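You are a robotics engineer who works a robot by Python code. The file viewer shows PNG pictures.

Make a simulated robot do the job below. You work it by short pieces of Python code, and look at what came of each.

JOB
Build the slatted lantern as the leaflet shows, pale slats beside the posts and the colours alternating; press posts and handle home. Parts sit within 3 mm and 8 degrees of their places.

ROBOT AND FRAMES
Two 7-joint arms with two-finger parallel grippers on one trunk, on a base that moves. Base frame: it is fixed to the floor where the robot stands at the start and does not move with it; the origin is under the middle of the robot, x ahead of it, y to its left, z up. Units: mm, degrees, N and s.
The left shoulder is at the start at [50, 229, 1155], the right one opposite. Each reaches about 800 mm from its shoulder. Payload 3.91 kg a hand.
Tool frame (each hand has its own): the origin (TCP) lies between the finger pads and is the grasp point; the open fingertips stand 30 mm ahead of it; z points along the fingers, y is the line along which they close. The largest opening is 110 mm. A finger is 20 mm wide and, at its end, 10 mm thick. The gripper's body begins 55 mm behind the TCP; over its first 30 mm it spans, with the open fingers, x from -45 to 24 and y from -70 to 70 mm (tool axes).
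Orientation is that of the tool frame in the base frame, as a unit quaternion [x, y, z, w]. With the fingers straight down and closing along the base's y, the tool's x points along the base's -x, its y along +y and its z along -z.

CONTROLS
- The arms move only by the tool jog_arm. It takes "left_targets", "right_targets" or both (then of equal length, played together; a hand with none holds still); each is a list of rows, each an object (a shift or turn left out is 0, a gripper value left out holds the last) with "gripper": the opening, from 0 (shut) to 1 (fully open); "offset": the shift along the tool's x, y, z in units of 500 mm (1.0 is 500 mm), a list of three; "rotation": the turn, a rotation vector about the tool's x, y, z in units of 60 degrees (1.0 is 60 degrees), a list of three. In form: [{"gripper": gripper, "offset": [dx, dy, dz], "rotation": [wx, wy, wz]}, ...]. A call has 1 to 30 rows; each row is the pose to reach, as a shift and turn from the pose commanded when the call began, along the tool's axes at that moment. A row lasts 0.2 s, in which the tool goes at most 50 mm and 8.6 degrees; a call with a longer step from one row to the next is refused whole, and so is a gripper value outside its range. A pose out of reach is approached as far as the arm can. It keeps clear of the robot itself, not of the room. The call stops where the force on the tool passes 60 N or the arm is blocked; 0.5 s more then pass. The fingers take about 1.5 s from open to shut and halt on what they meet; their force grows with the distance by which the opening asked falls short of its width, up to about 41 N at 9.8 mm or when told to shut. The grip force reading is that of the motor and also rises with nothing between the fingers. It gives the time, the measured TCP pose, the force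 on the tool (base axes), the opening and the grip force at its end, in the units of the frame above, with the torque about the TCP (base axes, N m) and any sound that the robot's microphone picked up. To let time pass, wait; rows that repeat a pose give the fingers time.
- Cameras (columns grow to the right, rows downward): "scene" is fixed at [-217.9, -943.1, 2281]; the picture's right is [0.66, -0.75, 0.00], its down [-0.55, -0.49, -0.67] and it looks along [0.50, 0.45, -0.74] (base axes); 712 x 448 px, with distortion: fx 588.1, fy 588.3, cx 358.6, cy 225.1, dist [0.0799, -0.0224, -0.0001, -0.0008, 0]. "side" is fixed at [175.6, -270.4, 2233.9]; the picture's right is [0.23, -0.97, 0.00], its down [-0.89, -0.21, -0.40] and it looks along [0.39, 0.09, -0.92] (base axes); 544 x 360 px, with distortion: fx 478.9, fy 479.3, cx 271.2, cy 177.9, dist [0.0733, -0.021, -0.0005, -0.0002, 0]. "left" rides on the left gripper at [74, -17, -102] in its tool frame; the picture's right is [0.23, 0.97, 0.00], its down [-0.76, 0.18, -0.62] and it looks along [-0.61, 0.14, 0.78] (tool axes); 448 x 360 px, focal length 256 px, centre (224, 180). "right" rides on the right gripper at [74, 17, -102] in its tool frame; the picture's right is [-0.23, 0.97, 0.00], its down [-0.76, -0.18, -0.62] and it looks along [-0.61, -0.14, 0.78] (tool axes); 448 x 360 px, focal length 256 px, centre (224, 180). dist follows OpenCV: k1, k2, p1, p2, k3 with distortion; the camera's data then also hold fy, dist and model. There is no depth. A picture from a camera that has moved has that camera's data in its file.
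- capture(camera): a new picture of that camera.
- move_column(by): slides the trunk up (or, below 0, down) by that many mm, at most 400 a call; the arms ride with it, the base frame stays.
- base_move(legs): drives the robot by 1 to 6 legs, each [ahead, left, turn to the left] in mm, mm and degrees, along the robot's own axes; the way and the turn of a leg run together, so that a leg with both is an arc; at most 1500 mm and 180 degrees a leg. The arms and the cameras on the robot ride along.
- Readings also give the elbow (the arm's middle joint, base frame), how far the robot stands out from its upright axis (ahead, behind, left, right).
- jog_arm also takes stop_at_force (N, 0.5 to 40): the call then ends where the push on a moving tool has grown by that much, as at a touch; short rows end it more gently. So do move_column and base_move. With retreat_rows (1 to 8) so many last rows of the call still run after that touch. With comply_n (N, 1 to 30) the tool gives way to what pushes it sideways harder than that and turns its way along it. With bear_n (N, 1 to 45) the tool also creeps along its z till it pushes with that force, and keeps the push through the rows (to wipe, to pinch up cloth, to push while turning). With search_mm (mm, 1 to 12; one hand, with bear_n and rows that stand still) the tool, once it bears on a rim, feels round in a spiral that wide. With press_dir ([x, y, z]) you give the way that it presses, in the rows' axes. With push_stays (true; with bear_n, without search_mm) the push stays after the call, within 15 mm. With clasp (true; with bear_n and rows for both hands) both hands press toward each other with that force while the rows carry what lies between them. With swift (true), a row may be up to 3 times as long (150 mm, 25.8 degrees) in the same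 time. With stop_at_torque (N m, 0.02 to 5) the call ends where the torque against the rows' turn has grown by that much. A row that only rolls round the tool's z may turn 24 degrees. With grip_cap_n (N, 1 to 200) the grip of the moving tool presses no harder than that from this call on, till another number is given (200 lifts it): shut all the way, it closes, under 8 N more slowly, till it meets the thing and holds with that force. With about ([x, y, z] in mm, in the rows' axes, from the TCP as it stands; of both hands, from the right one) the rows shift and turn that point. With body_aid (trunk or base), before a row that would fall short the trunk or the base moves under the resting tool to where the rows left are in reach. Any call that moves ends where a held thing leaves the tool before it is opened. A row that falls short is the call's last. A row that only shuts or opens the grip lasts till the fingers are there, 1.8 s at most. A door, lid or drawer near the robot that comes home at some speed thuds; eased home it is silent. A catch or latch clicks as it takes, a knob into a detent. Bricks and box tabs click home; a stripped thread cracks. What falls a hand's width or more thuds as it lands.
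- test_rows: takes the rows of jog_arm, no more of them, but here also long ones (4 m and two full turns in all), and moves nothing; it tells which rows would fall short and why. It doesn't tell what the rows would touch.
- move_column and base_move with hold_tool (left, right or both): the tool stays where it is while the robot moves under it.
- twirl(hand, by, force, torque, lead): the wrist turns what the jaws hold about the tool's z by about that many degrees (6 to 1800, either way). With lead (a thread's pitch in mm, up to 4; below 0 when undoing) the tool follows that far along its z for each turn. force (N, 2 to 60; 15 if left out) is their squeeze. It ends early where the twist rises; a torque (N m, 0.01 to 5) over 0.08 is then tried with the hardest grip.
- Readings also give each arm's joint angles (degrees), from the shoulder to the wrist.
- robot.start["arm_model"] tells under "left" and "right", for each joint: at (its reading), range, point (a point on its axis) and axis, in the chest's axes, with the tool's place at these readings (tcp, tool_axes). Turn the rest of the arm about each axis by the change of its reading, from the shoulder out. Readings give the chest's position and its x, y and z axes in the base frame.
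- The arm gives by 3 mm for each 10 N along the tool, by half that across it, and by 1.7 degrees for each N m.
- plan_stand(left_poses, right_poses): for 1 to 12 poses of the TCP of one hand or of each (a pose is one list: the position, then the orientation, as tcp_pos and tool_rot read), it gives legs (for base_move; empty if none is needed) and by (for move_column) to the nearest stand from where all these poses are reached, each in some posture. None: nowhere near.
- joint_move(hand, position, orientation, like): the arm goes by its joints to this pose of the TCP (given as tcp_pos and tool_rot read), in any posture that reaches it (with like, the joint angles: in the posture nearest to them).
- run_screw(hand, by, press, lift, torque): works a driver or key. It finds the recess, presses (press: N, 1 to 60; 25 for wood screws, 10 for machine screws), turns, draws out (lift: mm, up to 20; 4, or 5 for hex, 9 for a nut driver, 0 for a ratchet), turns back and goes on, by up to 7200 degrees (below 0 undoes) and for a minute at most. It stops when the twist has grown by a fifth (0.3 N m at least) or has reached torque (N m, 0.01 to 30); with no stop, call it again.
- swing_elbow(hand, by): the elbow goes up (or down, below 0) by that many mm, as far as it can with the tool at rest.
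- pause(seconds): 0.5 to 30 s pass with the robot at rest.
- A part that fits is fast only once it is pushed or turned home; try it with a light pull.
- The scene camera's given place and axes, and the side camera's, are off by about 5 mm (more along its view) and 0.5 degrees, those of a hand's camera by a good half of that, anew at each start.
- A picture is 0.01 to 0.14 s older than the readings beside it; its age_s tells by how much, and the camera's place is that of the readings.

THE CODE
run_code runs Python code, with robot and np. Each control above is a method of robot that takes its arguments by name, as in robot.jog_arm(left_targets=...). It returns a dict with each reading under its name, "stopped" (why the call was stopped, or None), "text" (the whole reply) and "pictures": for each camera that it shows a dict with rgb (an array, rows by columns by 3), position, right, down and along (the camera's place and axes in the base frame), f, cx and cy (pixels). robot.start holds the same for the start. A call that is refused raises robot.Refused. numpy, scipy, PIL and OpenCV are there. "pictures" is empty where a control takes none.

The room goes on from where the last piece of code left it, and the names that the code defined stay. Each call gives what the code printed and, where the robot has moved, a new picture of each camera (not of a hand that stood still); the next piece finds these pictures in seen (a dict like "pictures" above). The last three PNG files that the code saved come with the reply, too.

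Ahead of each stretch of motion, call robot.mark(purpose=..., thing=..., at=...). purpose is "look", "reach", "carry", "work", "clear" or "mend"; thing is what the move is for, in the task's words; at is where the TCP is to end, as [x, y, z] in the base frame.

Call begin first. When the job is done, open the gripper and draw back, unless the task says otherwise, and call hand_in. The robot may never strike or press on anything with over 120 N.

Request:
begin()

```text
The code runs in /workdir/runs/start0.
time: 0.0
left_tcp_pos: [433.1, 209.0, 1065.8]
left_tool_rot: [0.0, 1.0, 0.0, -0.001]
left_contact_force: [-0.3, 0.2, 0.8]
left_wrist_torque: [-0.02, -0.02, -0.01]
left_gripper_width: 109.9
left_grasp_force: 0.2
left_joint angles: [101.1, 49.4, -85.6, 106.8, -79.2, 100.0, -121.3]
left_elbow: [264.4, 452.5, 1197.7]
right_tcp_pos: [442.4, -187.8, 1083.3]
right_tool_rot: [0.0, 1.0, 0.0, -0.001]
right_contact_force: [-0.2, -0.1, 0.1]
right_wrist_torque: [-0.01, 0.0, -0.01]
right_gripper_width: 110.0
right_grasp_force: 0.1
right_joint angles: [91.9, 42.8, -70.5, 102.8, -83.7, 109.9, -118.6]
right_elbow: [288.4, -427.3, 1168.8]
trunk travel left (down, up): [-375.0, 128.0]
robot x, y, heading: [0.5, 0.4, 0.0]
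stands out: [488.0, 295.0, 514.0, 495.0]
chest position: [0.3, -0.2, 1154.7]
chest axes: [[1.0, 0.0, 0.0], [0.0, 1.0, 0.0], [0.0, 0.0, 1.0]]
at 0 s; pictures: scene, right, left, side
```

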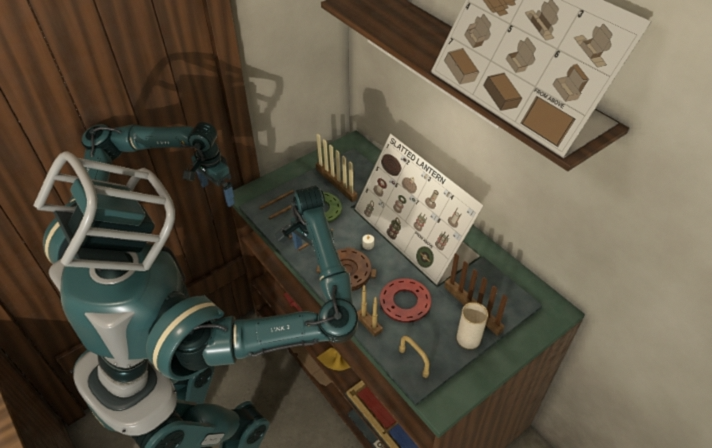

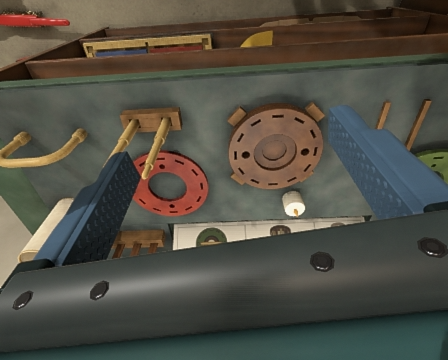

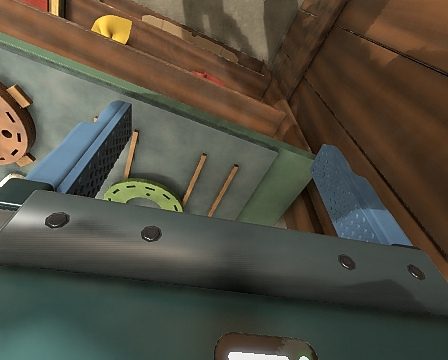

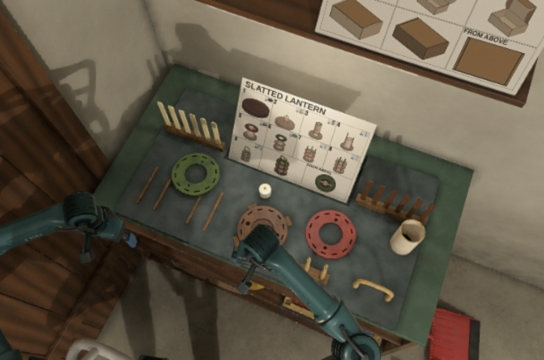

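```python
import os, json
from PIL import Image
import cv2
print(robot.start.keys())
for k,v in robot.start['pictures'].items():
    print(k, {a:(b if a!='rgb' else b.shape) for a,b in v.items()})
print(robot.start['arm_model'])
def crop(p, box, s, name):
    im = Image.fromarray(p['rgb'] if isinstance(p,dict) else p).crop(box)
    im = im.resize((int(im.width*s), int(im.height*s)), Image.BICUBIC)
    im.save(name)
P=robot.start['pictures']
crop(P['side'],(215,65,390,210),7,'a.png')
crop(P['scene'],(345,125,495,295),7,'b.png')
crop(P['side'],(110,70,480,350),3.5,'c.png')
print(os.listdir('.'))
```

```text
dict_keys(['stopped', 'text', 'time', 'left_tcp_pos', 'left_tool_rot', 'left_contact_force', 'left_wrist_torque', 'left_gripper_width', 'left_grasp_force', 'left_joint angles', 'left_elbow', 'right_tcp_pos', 'right_tool_rot', 'right_contact_force', 'right_wrist_torque', 'right_gripper_width', 'right_grasp_force', 'right_joint angles', 'right_elbow', 'trunk travel left (down, up)', 'robot x, y, heading', 'stands out', 'chest position', 'chest axes', 'pictures', 'arm_model'])
scene {'position': array([-217.9, -943.1, 2281. ]), 'right': array([ 0.6644, -0.7474,  0.    ]), 'down': array([-0.552 , -0.4908, -0.6741]), 'along': array([ 0.5038,  0.4479, -0.7387]), 'f': 588.1, 'cx': 358.6, 'cy': 225.1, 'fy': 588.3, 'dist': array([ 0.0799, -0.0224, -0.0001, -0.0008,  0.    ]), 'model': 'radial', 'age_s': 0.03, 'rgb': (448, 712, 3)}
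right {'position': array([ 369.5, -171.1, 1184.5]), 'right': array([ 2.271e-01,  9.738e-01, -1.000e-04]), 'down': array([ 0.7615, -0.1775,  0.6234]), 'along': array([ 0.6071, -0.1416, -0.7819]), 'f': 256.5, 'cx': 224.0, 'cy': 180.0, 'age_s': 0.033, 'rgb': (360, 448, 3)}
left {'position': array([ 359.2,  192.2, 1167.2]), 'right': array([-2.275e-01,  9.738e-01, -1.000e-04]), 'down': array([0.7613, 0.178 , 0.6234]), 'along': array([ 0.607 ,  0.1418, -0.7819]), 'f': 256.5, 'cx': 224.0, 'cy': 180.0, 'age_s': 0.018, 'rgb': (360, 448, 3)}
side {'position': array([ 175.6, -270.4, 2233.9]), 'right': array([ 0.2299, -0.9732,  0.    ]), 'down': array([-0.8909, -0.2105, -0.4025]), 'along': array([ 0.3918,  0.0926, -0.9154]), 'f': 478.9, 'cx': 271.2, 'cy': 177.9, 'fy': 479.3, 'dist': array([ 0.0733, -0.021 , -0.0005, -0.0002,  0.    ]), 'model': 'radial', 'age_s': 0.021, 'rgb': (360, 544, 3)}
{'left': {'at': [101.14, 49.35, -85.65, 106.82, -79.21, 100.05, -121.26], 'range': [[-66.0, 170.0], [-23.0, 147.0], [-147.0, 147.0], [2.0, 144.0], [-164.0, 164.0], [-115.0, 115.0], [-172.0, 172.0]], 'point': [[50.0, 164.6, 0.0], [50.0, 229.0, 0.0], [109.4, 299.6, 11.7], [262.7, 451.2, 43.4], [328.2, 381.2, 63.9], [432.6, 209.6, 99.5], [432.6, 209.6, 44.5]], 'axis': [[0.0, -1.0, 0.0], [-0.1931, 0.0, 0.9812], [-0.6392, -0.7587, -0.1258], [0.2491, -0.0494, -0.9672], [-0.5116, 0.8413, -0.1747], [0.8544, 0.5195, -0.0001], [-0.0001, 0.0003, 1.0]], 'slides': [False, False, False, False, False, False, False], 'tcp': [432.6, 209.5, -90.5], 'tool_axes': [[-1.0, -0.0007, -0.0001], [-0.0007, 1.0, -0.0003], [0.0001, -0.0003, -1.0]]}, 'right': {'at': [91.89, 42.8, -70.48, 102.82, -83.73, 109.92, -118.61], 'range': [[-66.0, 170.0], [-23.0, 147.0], [-147.0, 147.0], [2.0, 144.0], [-164.0, 164.0], [-115.0, 115.0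], [-172.0, 172.0]], 'point': [[50.0, -164.6, 0.0], [50.0, -229.0, 0.0], [118.2, -292.2, 2.3], [289.9, -425.8, 14.6], [350.3, -356.8, 49.4], [442.2, -188.4, 118.9], [442.2, -188.4, 63.9]], 'axis': [[0.0, -1.0, 0.0], [0.033, 0.0, -0.9995], [0.7333, -0.6794, 0.0242], [-0.258, -0.2452, 0.9345], [0.4506, 0.8251, 0.3409], [-0.8777, 0.4792, 0.0002], [-0.0001, 0.0002, -1.0]], 'slides': [False, False, False, False, False, False, False], 'tcp': [442.2, -188.4, -71.1], 'tool_axes': [[-1.0, 0.0005, 0.0001], [0.0005, 1.0, 0.0002], [-0.0001, 0.0002, -1.0]]}}
['now.json', '.link', '.new', 'a.png', '.mark', 'c.png', '.shown', 'printed.txt', 'pics', 'b.png']
at 0 s; pictures: a.png, b.png, c.png
```

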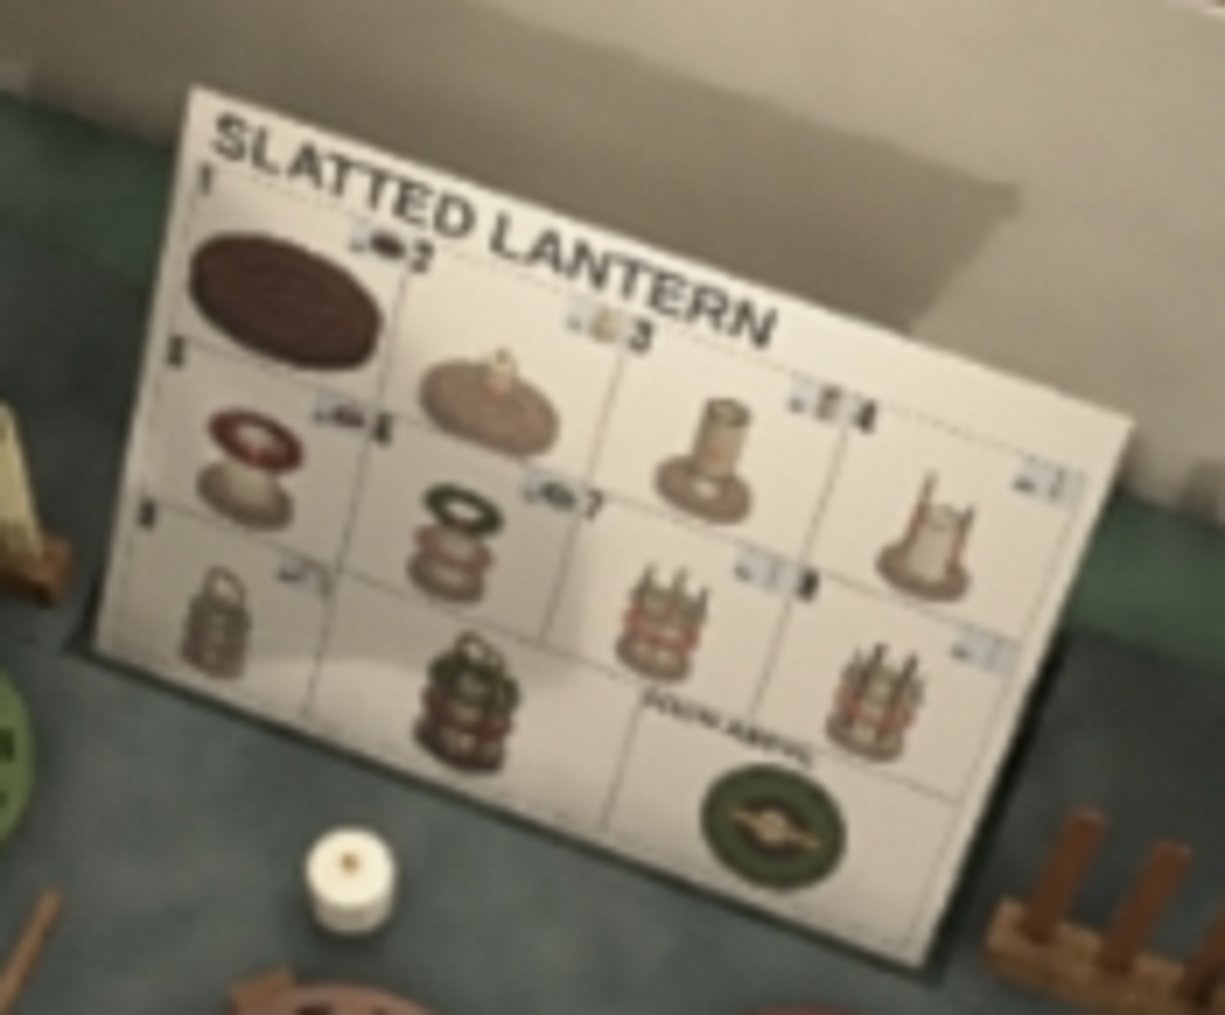

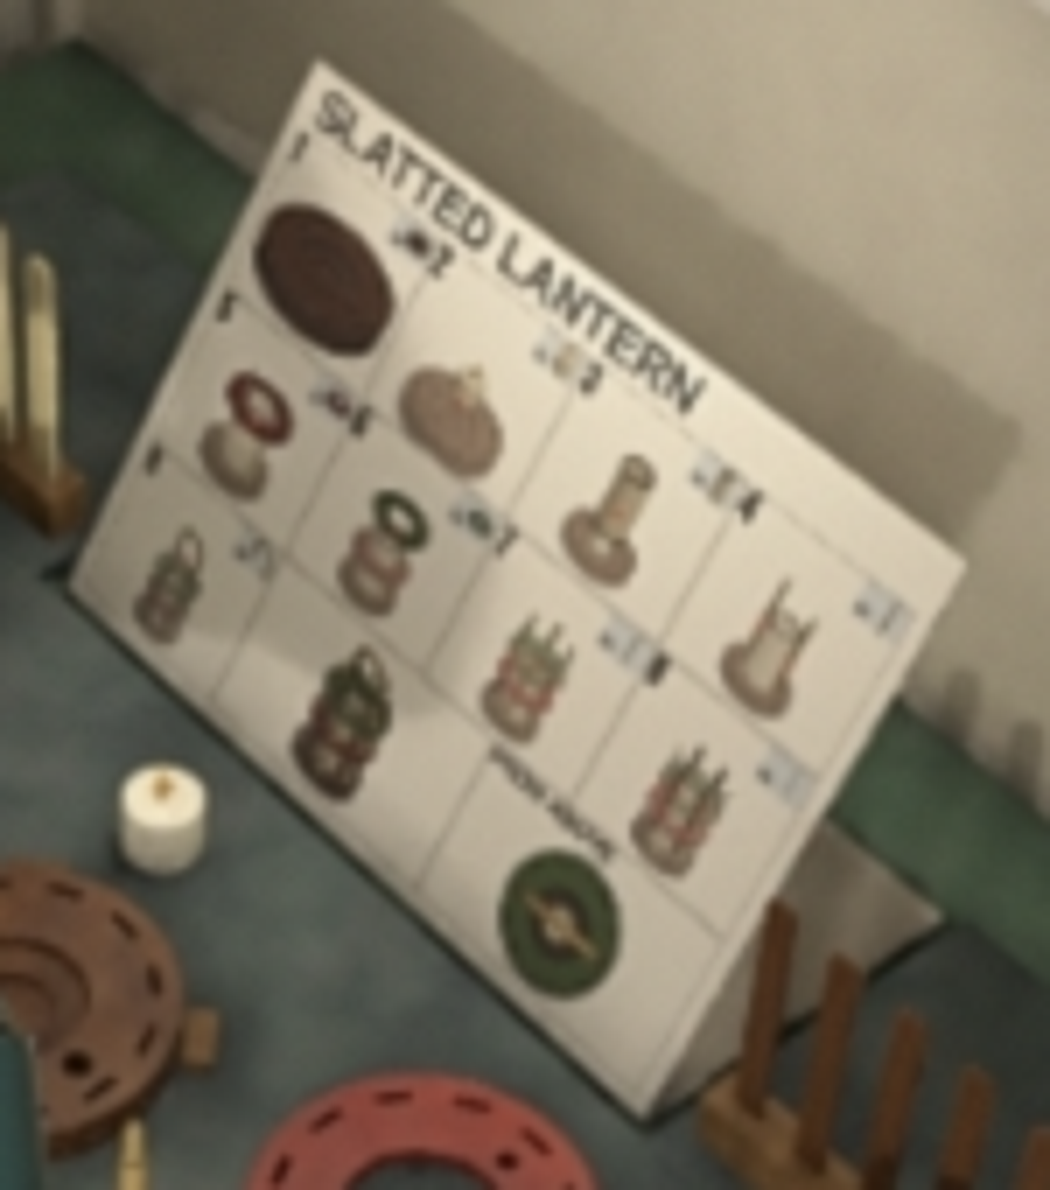

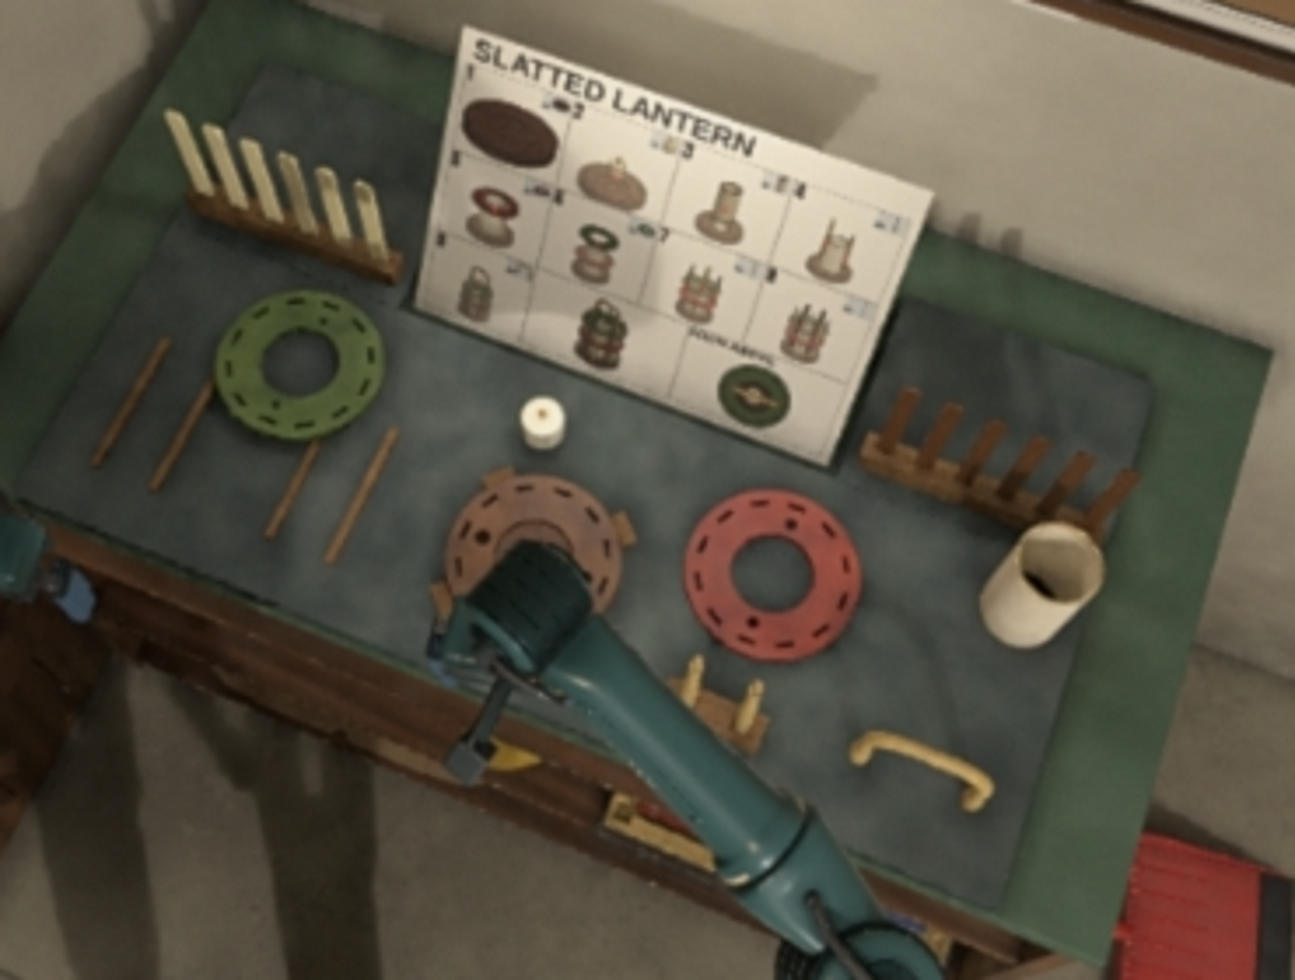

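```python
import time
def cap(cam, n=1):
    ims=[]
    for i in range(n):
        r=robot.capture(camera=cam)
        p=r['pictures'][cam]
        ims.append(p['rgb'].astype(np.float32))
    q=dict(p); q['rgb']=np.clip(np.mean(ims,0)+0.5,0,255).astype(np.uint8); q['std']=float(np.std(ims,0).mean())
    return q
t=time.time()
S0={c:cap(c,6) for c in ['side','scene','left','right']}
print(time.time()-t, [S0[c]['std'] for c in S0])
crop(S0['right'],(0,60,448,270),3.5,'a.png')
crop(S0['scene'],(240,120,540,400),4.5,'b.png')
crop(S0['left'],(0,60,300,260),4,'c.png')
print(os.listdir('pics'))
```

```text
12.959206104278564 [0.6631984710693359, 0.6633871793746948, 2.7836458683013916, 3.4409704208374023]
['001_scene.png', '021_right.json', '014_left.png', '001_right.png', '002_side.png', '009_scene.png', '000_scene.png', '002_side.json', '013_scene.png', '003_side.png', '005_side.png', '010_scene.png', '000_left.json', '016_left.json', '011_scene.png', '001_right.json', '000_left.png', '009_scene.json', '022_right.png', '004_side.json', '011_scene.json', '017_left.json', '000_scene.json', '015_left.png', '023_right.png', '004_side.png', '005_side.json', '021_right.png', '006_side.json', '001_side.png', '001_side.json', '003_side.json', '013_scene.json', '018_left.png', '000_right.png', '006_side.png', '017_left.png', '020_right.json', '001_left.png', '007_side.json', '024_right.png', '007_side.png', '001_left.json', '018_left.json', '015_left.json', '014_left.json', '025_right.json', '008_scene.png', '019_left.json', '023_right.json', '019_left.png', '010_scene.json', '012_scene.png', '000_side.json', '024_right.json', '008_scene.json', '016_left.png', '022_right.json', '020_right.png', '001_scene.json', '025_right.png', '000_right.json', '000_side.png', '012_scene.json']
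at 0 s; pictures: a.png, b.png, c.png
```

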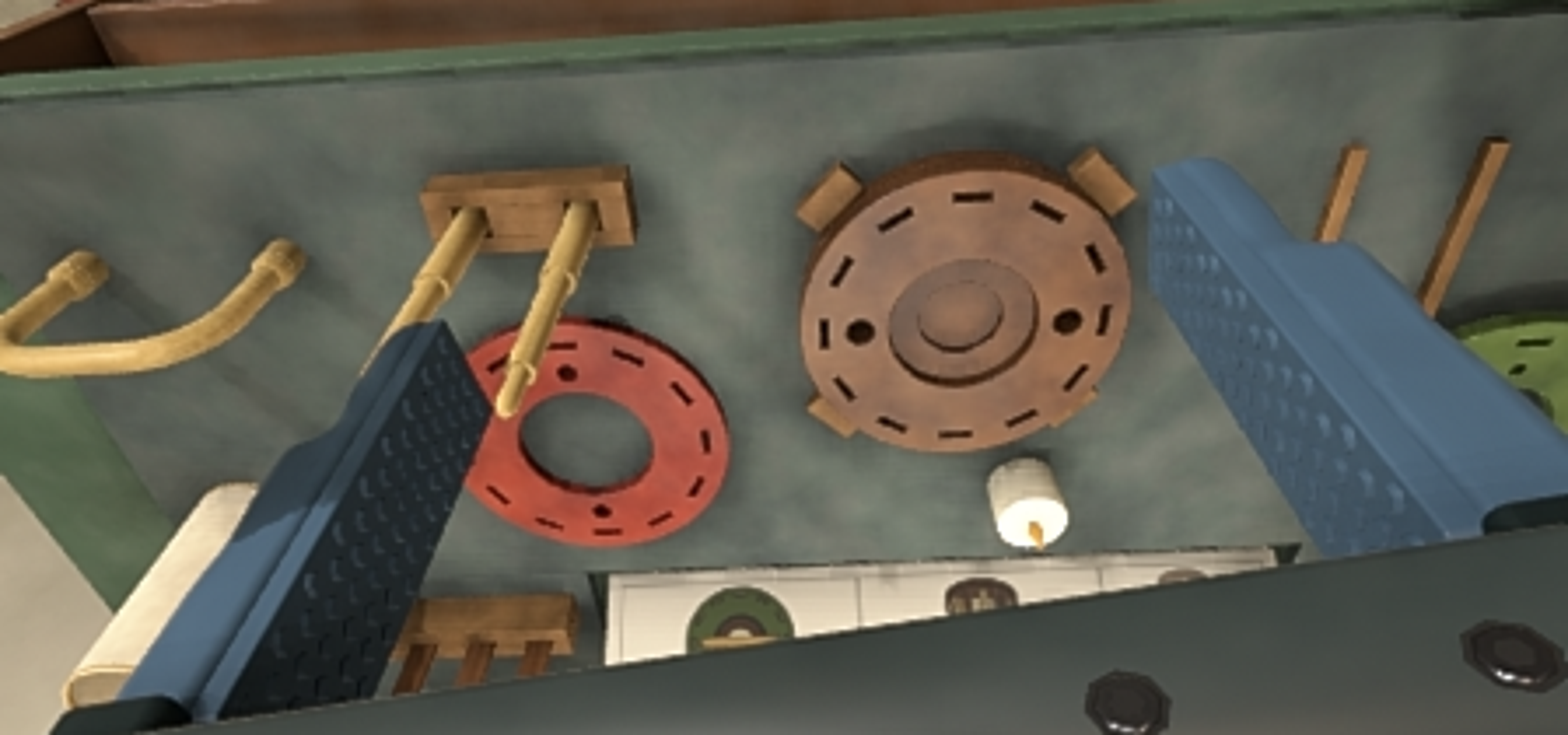

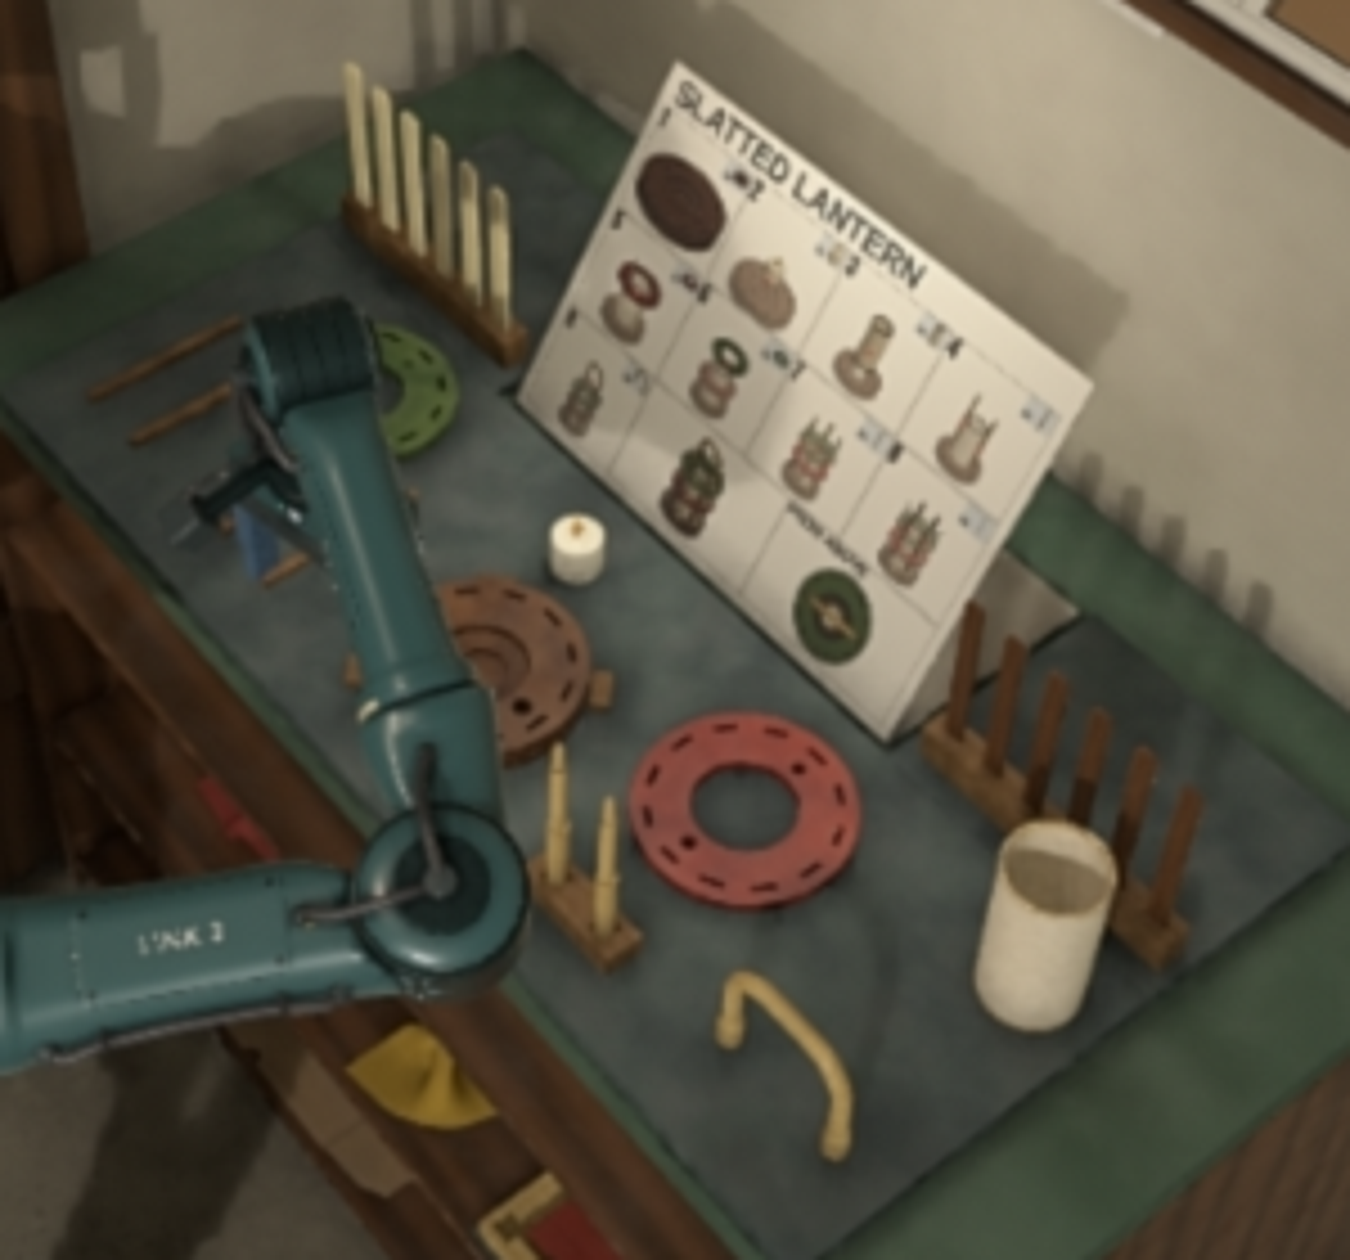

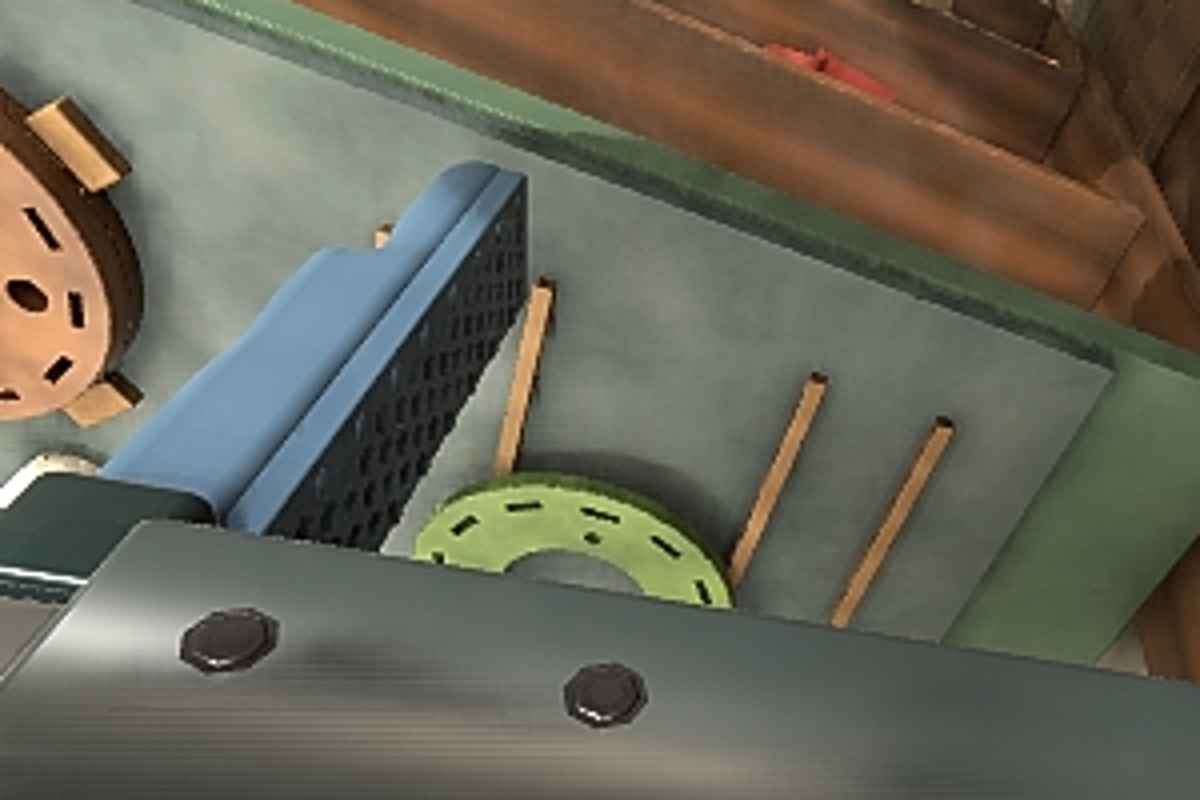

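```python
from scipy.spatial.transform import Rotation as Rot
from scipy.optimize import least_squares
from PIL import ImageDraw
np.set_printoptions(precision=2, suppress=True, linewidth=160)
def camR(p): 
    R=np.array([p['right'],p['down'],p['along']],float)
    u,s,vt=np.linalg.svd(R); return u@vt
def camK(p): return np.array([[p['f'],0,p['cx']],[0,p.get('fy',p['f']),p['cy']],[0,0,1.]])
def proj(p,X):
    X=np.atleast_2d(np.array(X,float)); c=(X-np.array(p['position']))@camR(p).T
    x=c[:,0]/c[:,2]; y=c[:,1]/c[:,2]
    if 'dist' in p:
        k1,k2,p1,p2,k3=p['dist']; r2=x*x+y*y; f=1+k1*r2+k2*r2*r2+k3*r2**3
        x,y=x*f+2*p1*x*y+p2*(r2+2*x*x), y*f+p1*(r2+2*y*y)+2*p2*x*y
    return np.stack([x*p['f']+p['cx'], y*p.get('fy',p['f'])+p['cy']],1)
def ray(p,uv):
    uv=np.atleast_2d(np.array(uv,float))
    if 'dist' in p: n=cv2.undistortPoints(uv.reshape(-1,1,2),camK(p),np.array(p['dist'],float)).reshape(-1,2)
    else: n=(uv-[p['cx'],p['cy']])/p['f']
    d=np.c_[n,np.ones(len(n))]@camR(p)
    return d/np.linalg.norm(d,axis=1,keepdims=True)
def onz(p,uv,z):
    d=ray(p,uv); o=np.array(p['position']); t=(z-o[2])/d[:,2]
    return o+d*t[:,None]
def tri(obs):
    A=np.zeros((3,3)); b=np.zeros(3)
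    for p,uv in obs:
        d=ray(p,uv)[0]; M=np.eye(3)-np.outer(d,d); A+=M; b+=M@np.array(p['position'])
    X=np.linalg.solve(A,b)
    return X,[np.round(proj(p,X)[0]-np.array(uv),1) for p,uv in obs]
# zoomed crop with pixel grid ticks; continuous coords: pixel i covers [i,i+1)
def zoom(p,box,s,name,marks=None,step=10,lines=None,gain=1.0):
    rgb=p['rgb'] if isinstance(p,dict) else p
    if gain!=1: rgb=np.clip(255*(rgb/255.)**(1/gain),0,255).astype(np.uint8)
    im=Image.fromarray(rgb).crop(box); im=im.resize((int(im.width*s),int(im.height*s)),Image.BICUBIC)
    d=ImageDraw.Draw(im)
    if step:
        for u in range(-(-box[0]//step)*step,box[2],step):
            x=(u-box[0])*s; d.line([(x,0),(x,8)],fill=(255,255,0)); d.text((x+2,8),str(u),fill=(255,255,0))
        for v in range(-(-box[1]//step)*step,box[3],step):
            y=(v-box[1])*s; d.line([(0,y),(8,y)],fill=(255,255,0)); d.text((10,y-5),str(v),fill=(255,255,0))
    if marks is not None:
        for m in np.atleast_2d(marks):
            x=(m[0]-box[0])*s; y=(m[1]-box[1])*s
            d.line([(x-4,y),(x+4,y)],fill=(0,255,255)); d.line([(x,y-4),(x,y+4)],fill=(0,255,255))
    if lines is not None:
        for L in lines:
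            d.line([((m[0]-box[0])*s,(m[1]-box[1])*s) for m in L],fill=(0,255,255))
    if name: im.save(name)
    return im
zoom(S0['right'],(215,90,345,230),9,'a.png')
zoom(S0['side'],(225,170,365,290),9,'b.png',gain=1.3)
zoom(S0['scene'],(310,225,450,345),9,'c.png',gain=1.3)
```

```text
at 0 s; pictures: a.png, b.png, c.png
```

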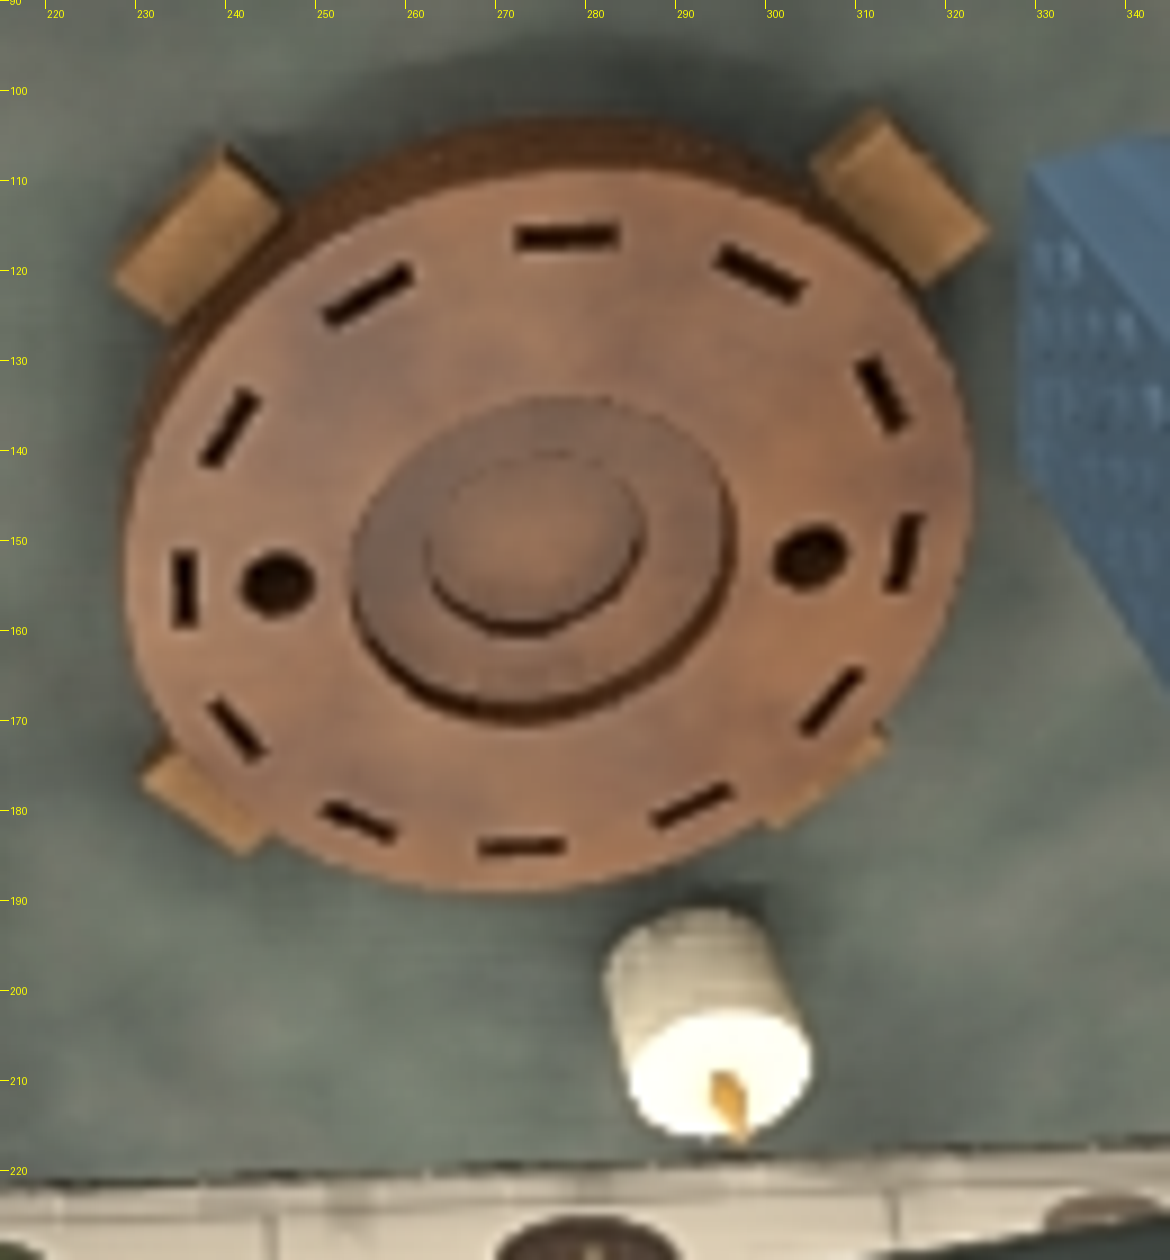

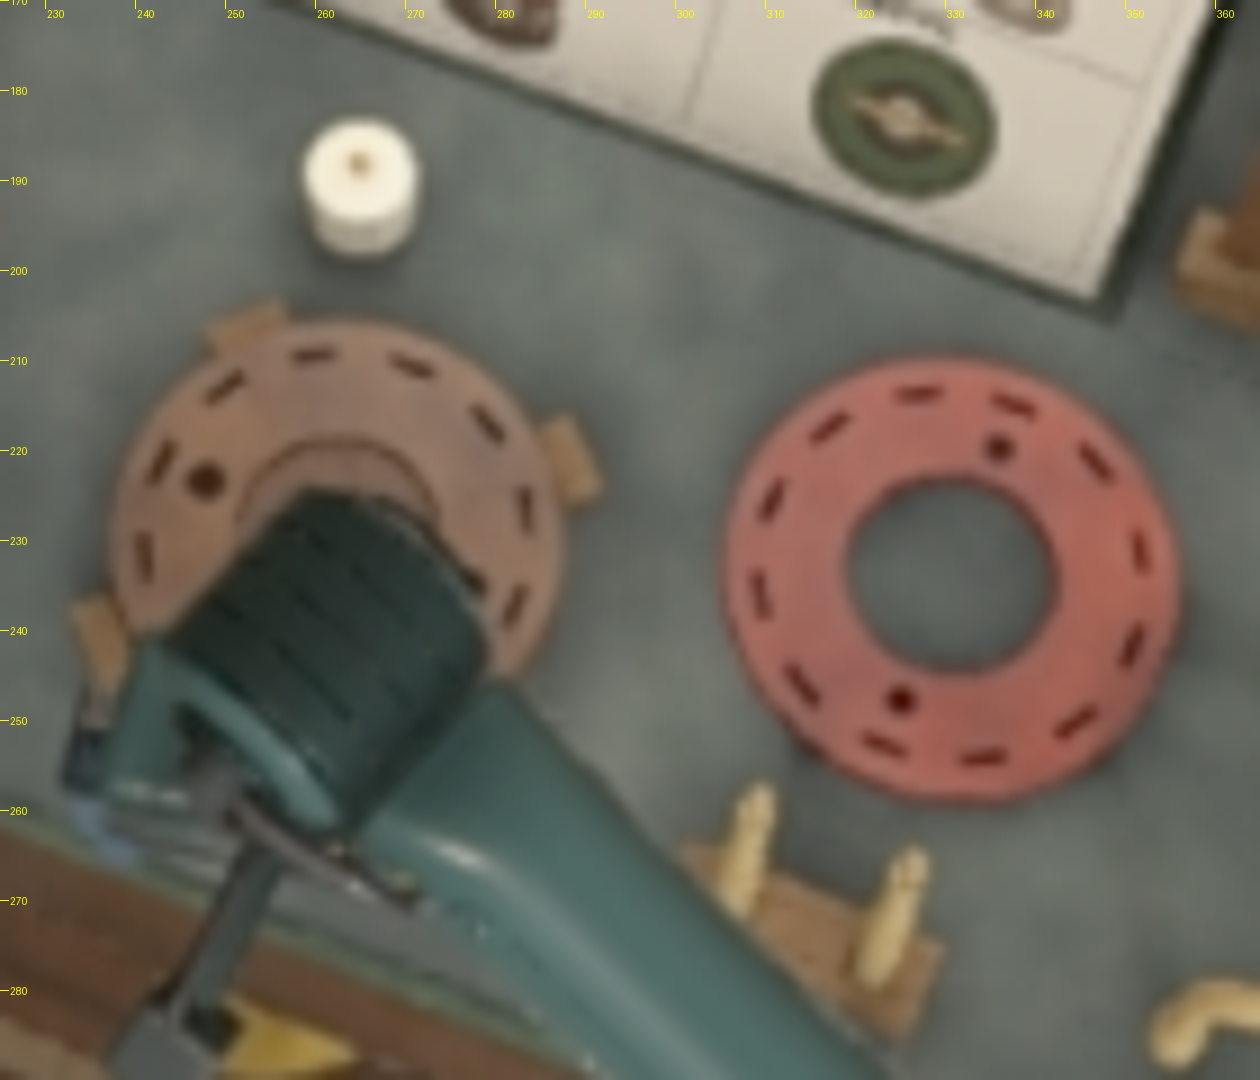

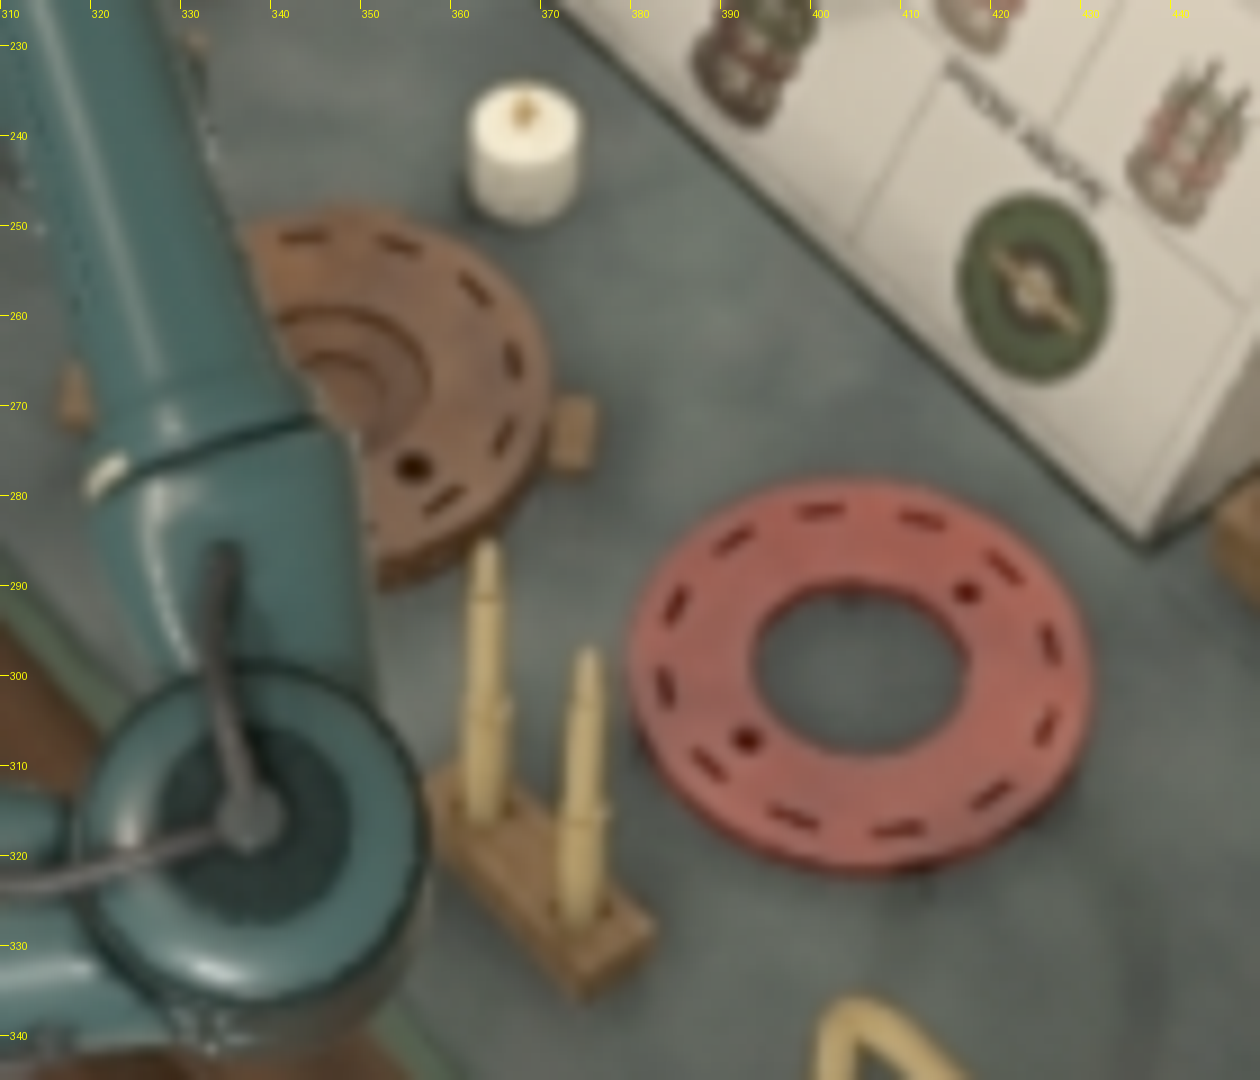

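```python
zoom(S0['right'],(0,95,220,260),6,'a.png')
zoom(S0['side'],(130,90,240,240),8,'b.png',gain=1.3)
zoom(S0['side'],(335,170,445,310),8,'c.png',gain=1.3)
```

```text
at 0 s; pictures: a.png, b.png, c.png
```

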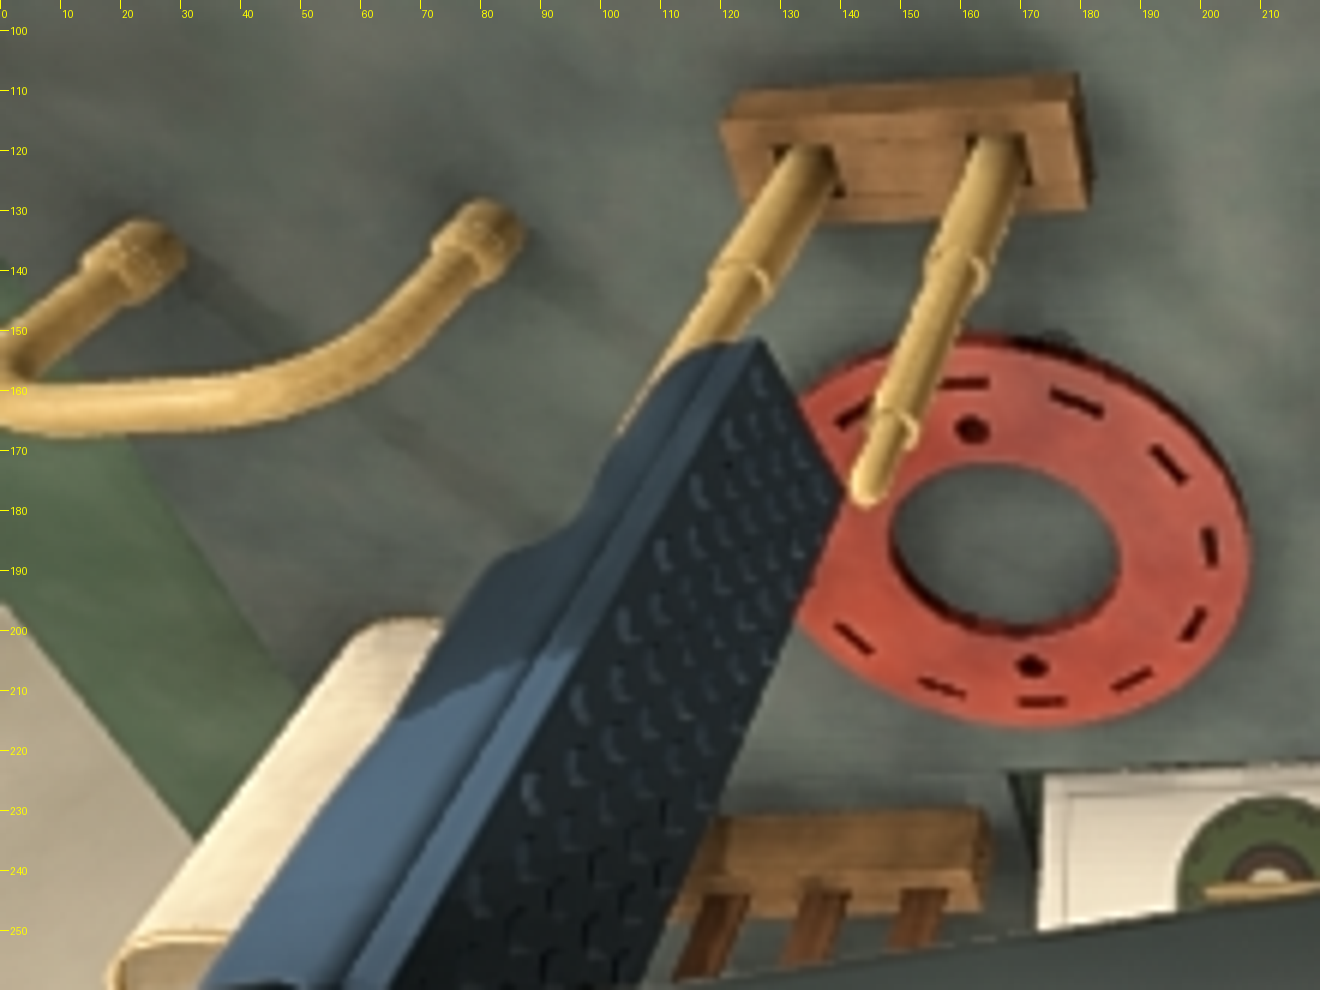

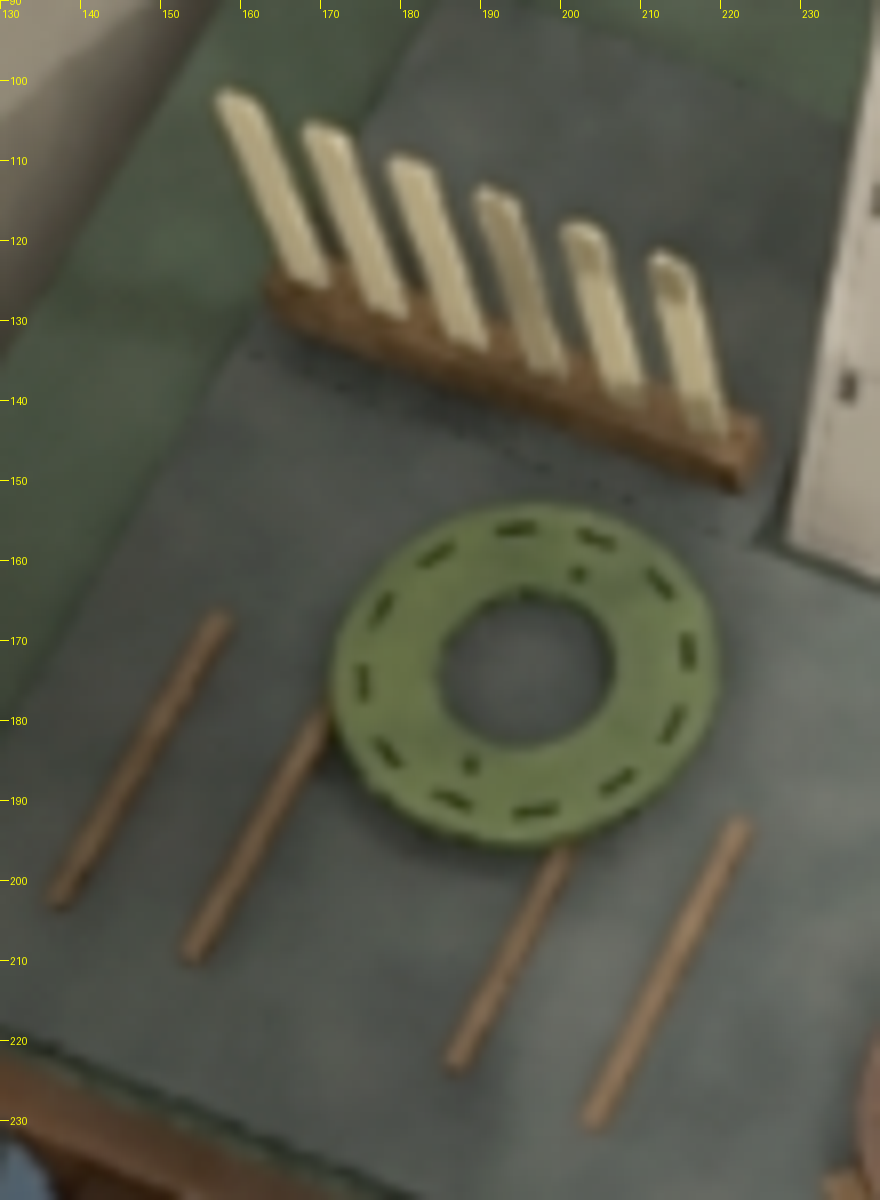

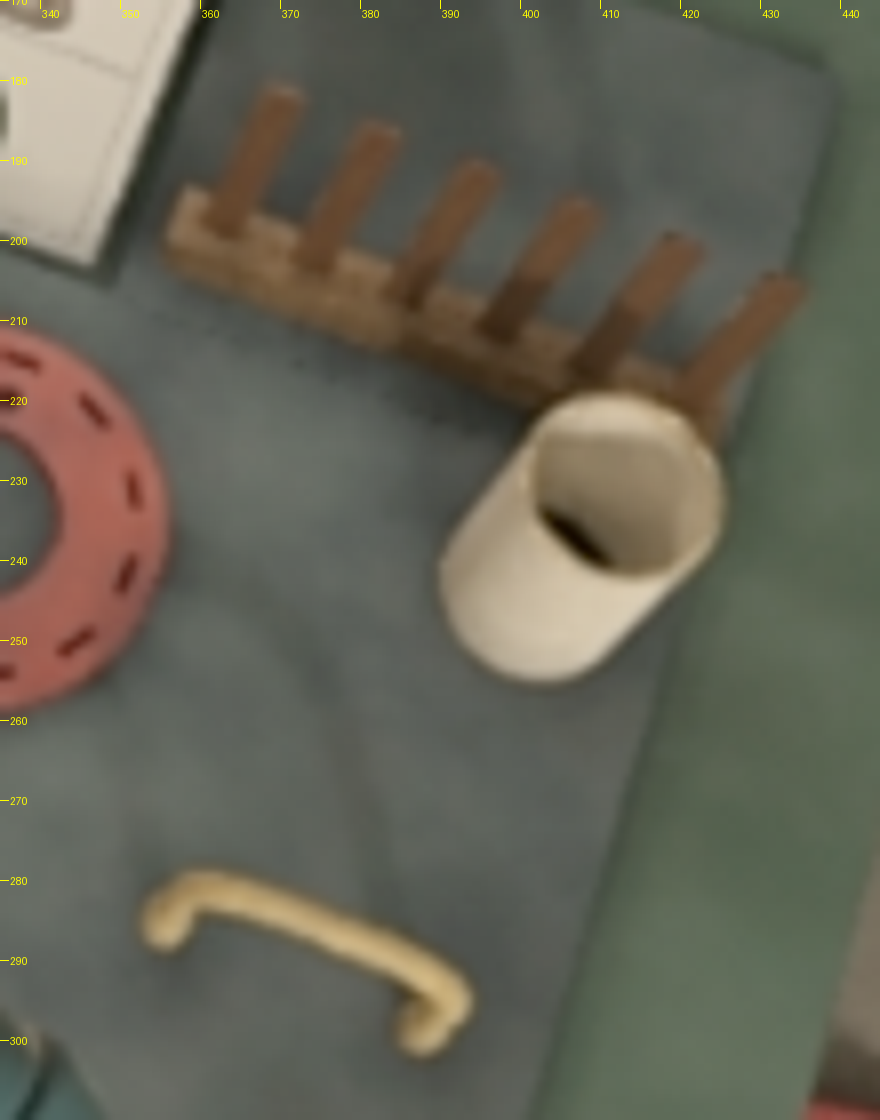

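```python
zoom(S0['scene'],(390,245,520,385),8,'a.png',gain=1.3)
zoom(S0['scene'],(250,125,370,255),8,'b.png',gain=1.3)
zoom(S0['left'],(0,70,250,230),5,'c.png')
```

```text
at 0 s; pictures: a.png, b.png, c.png
```

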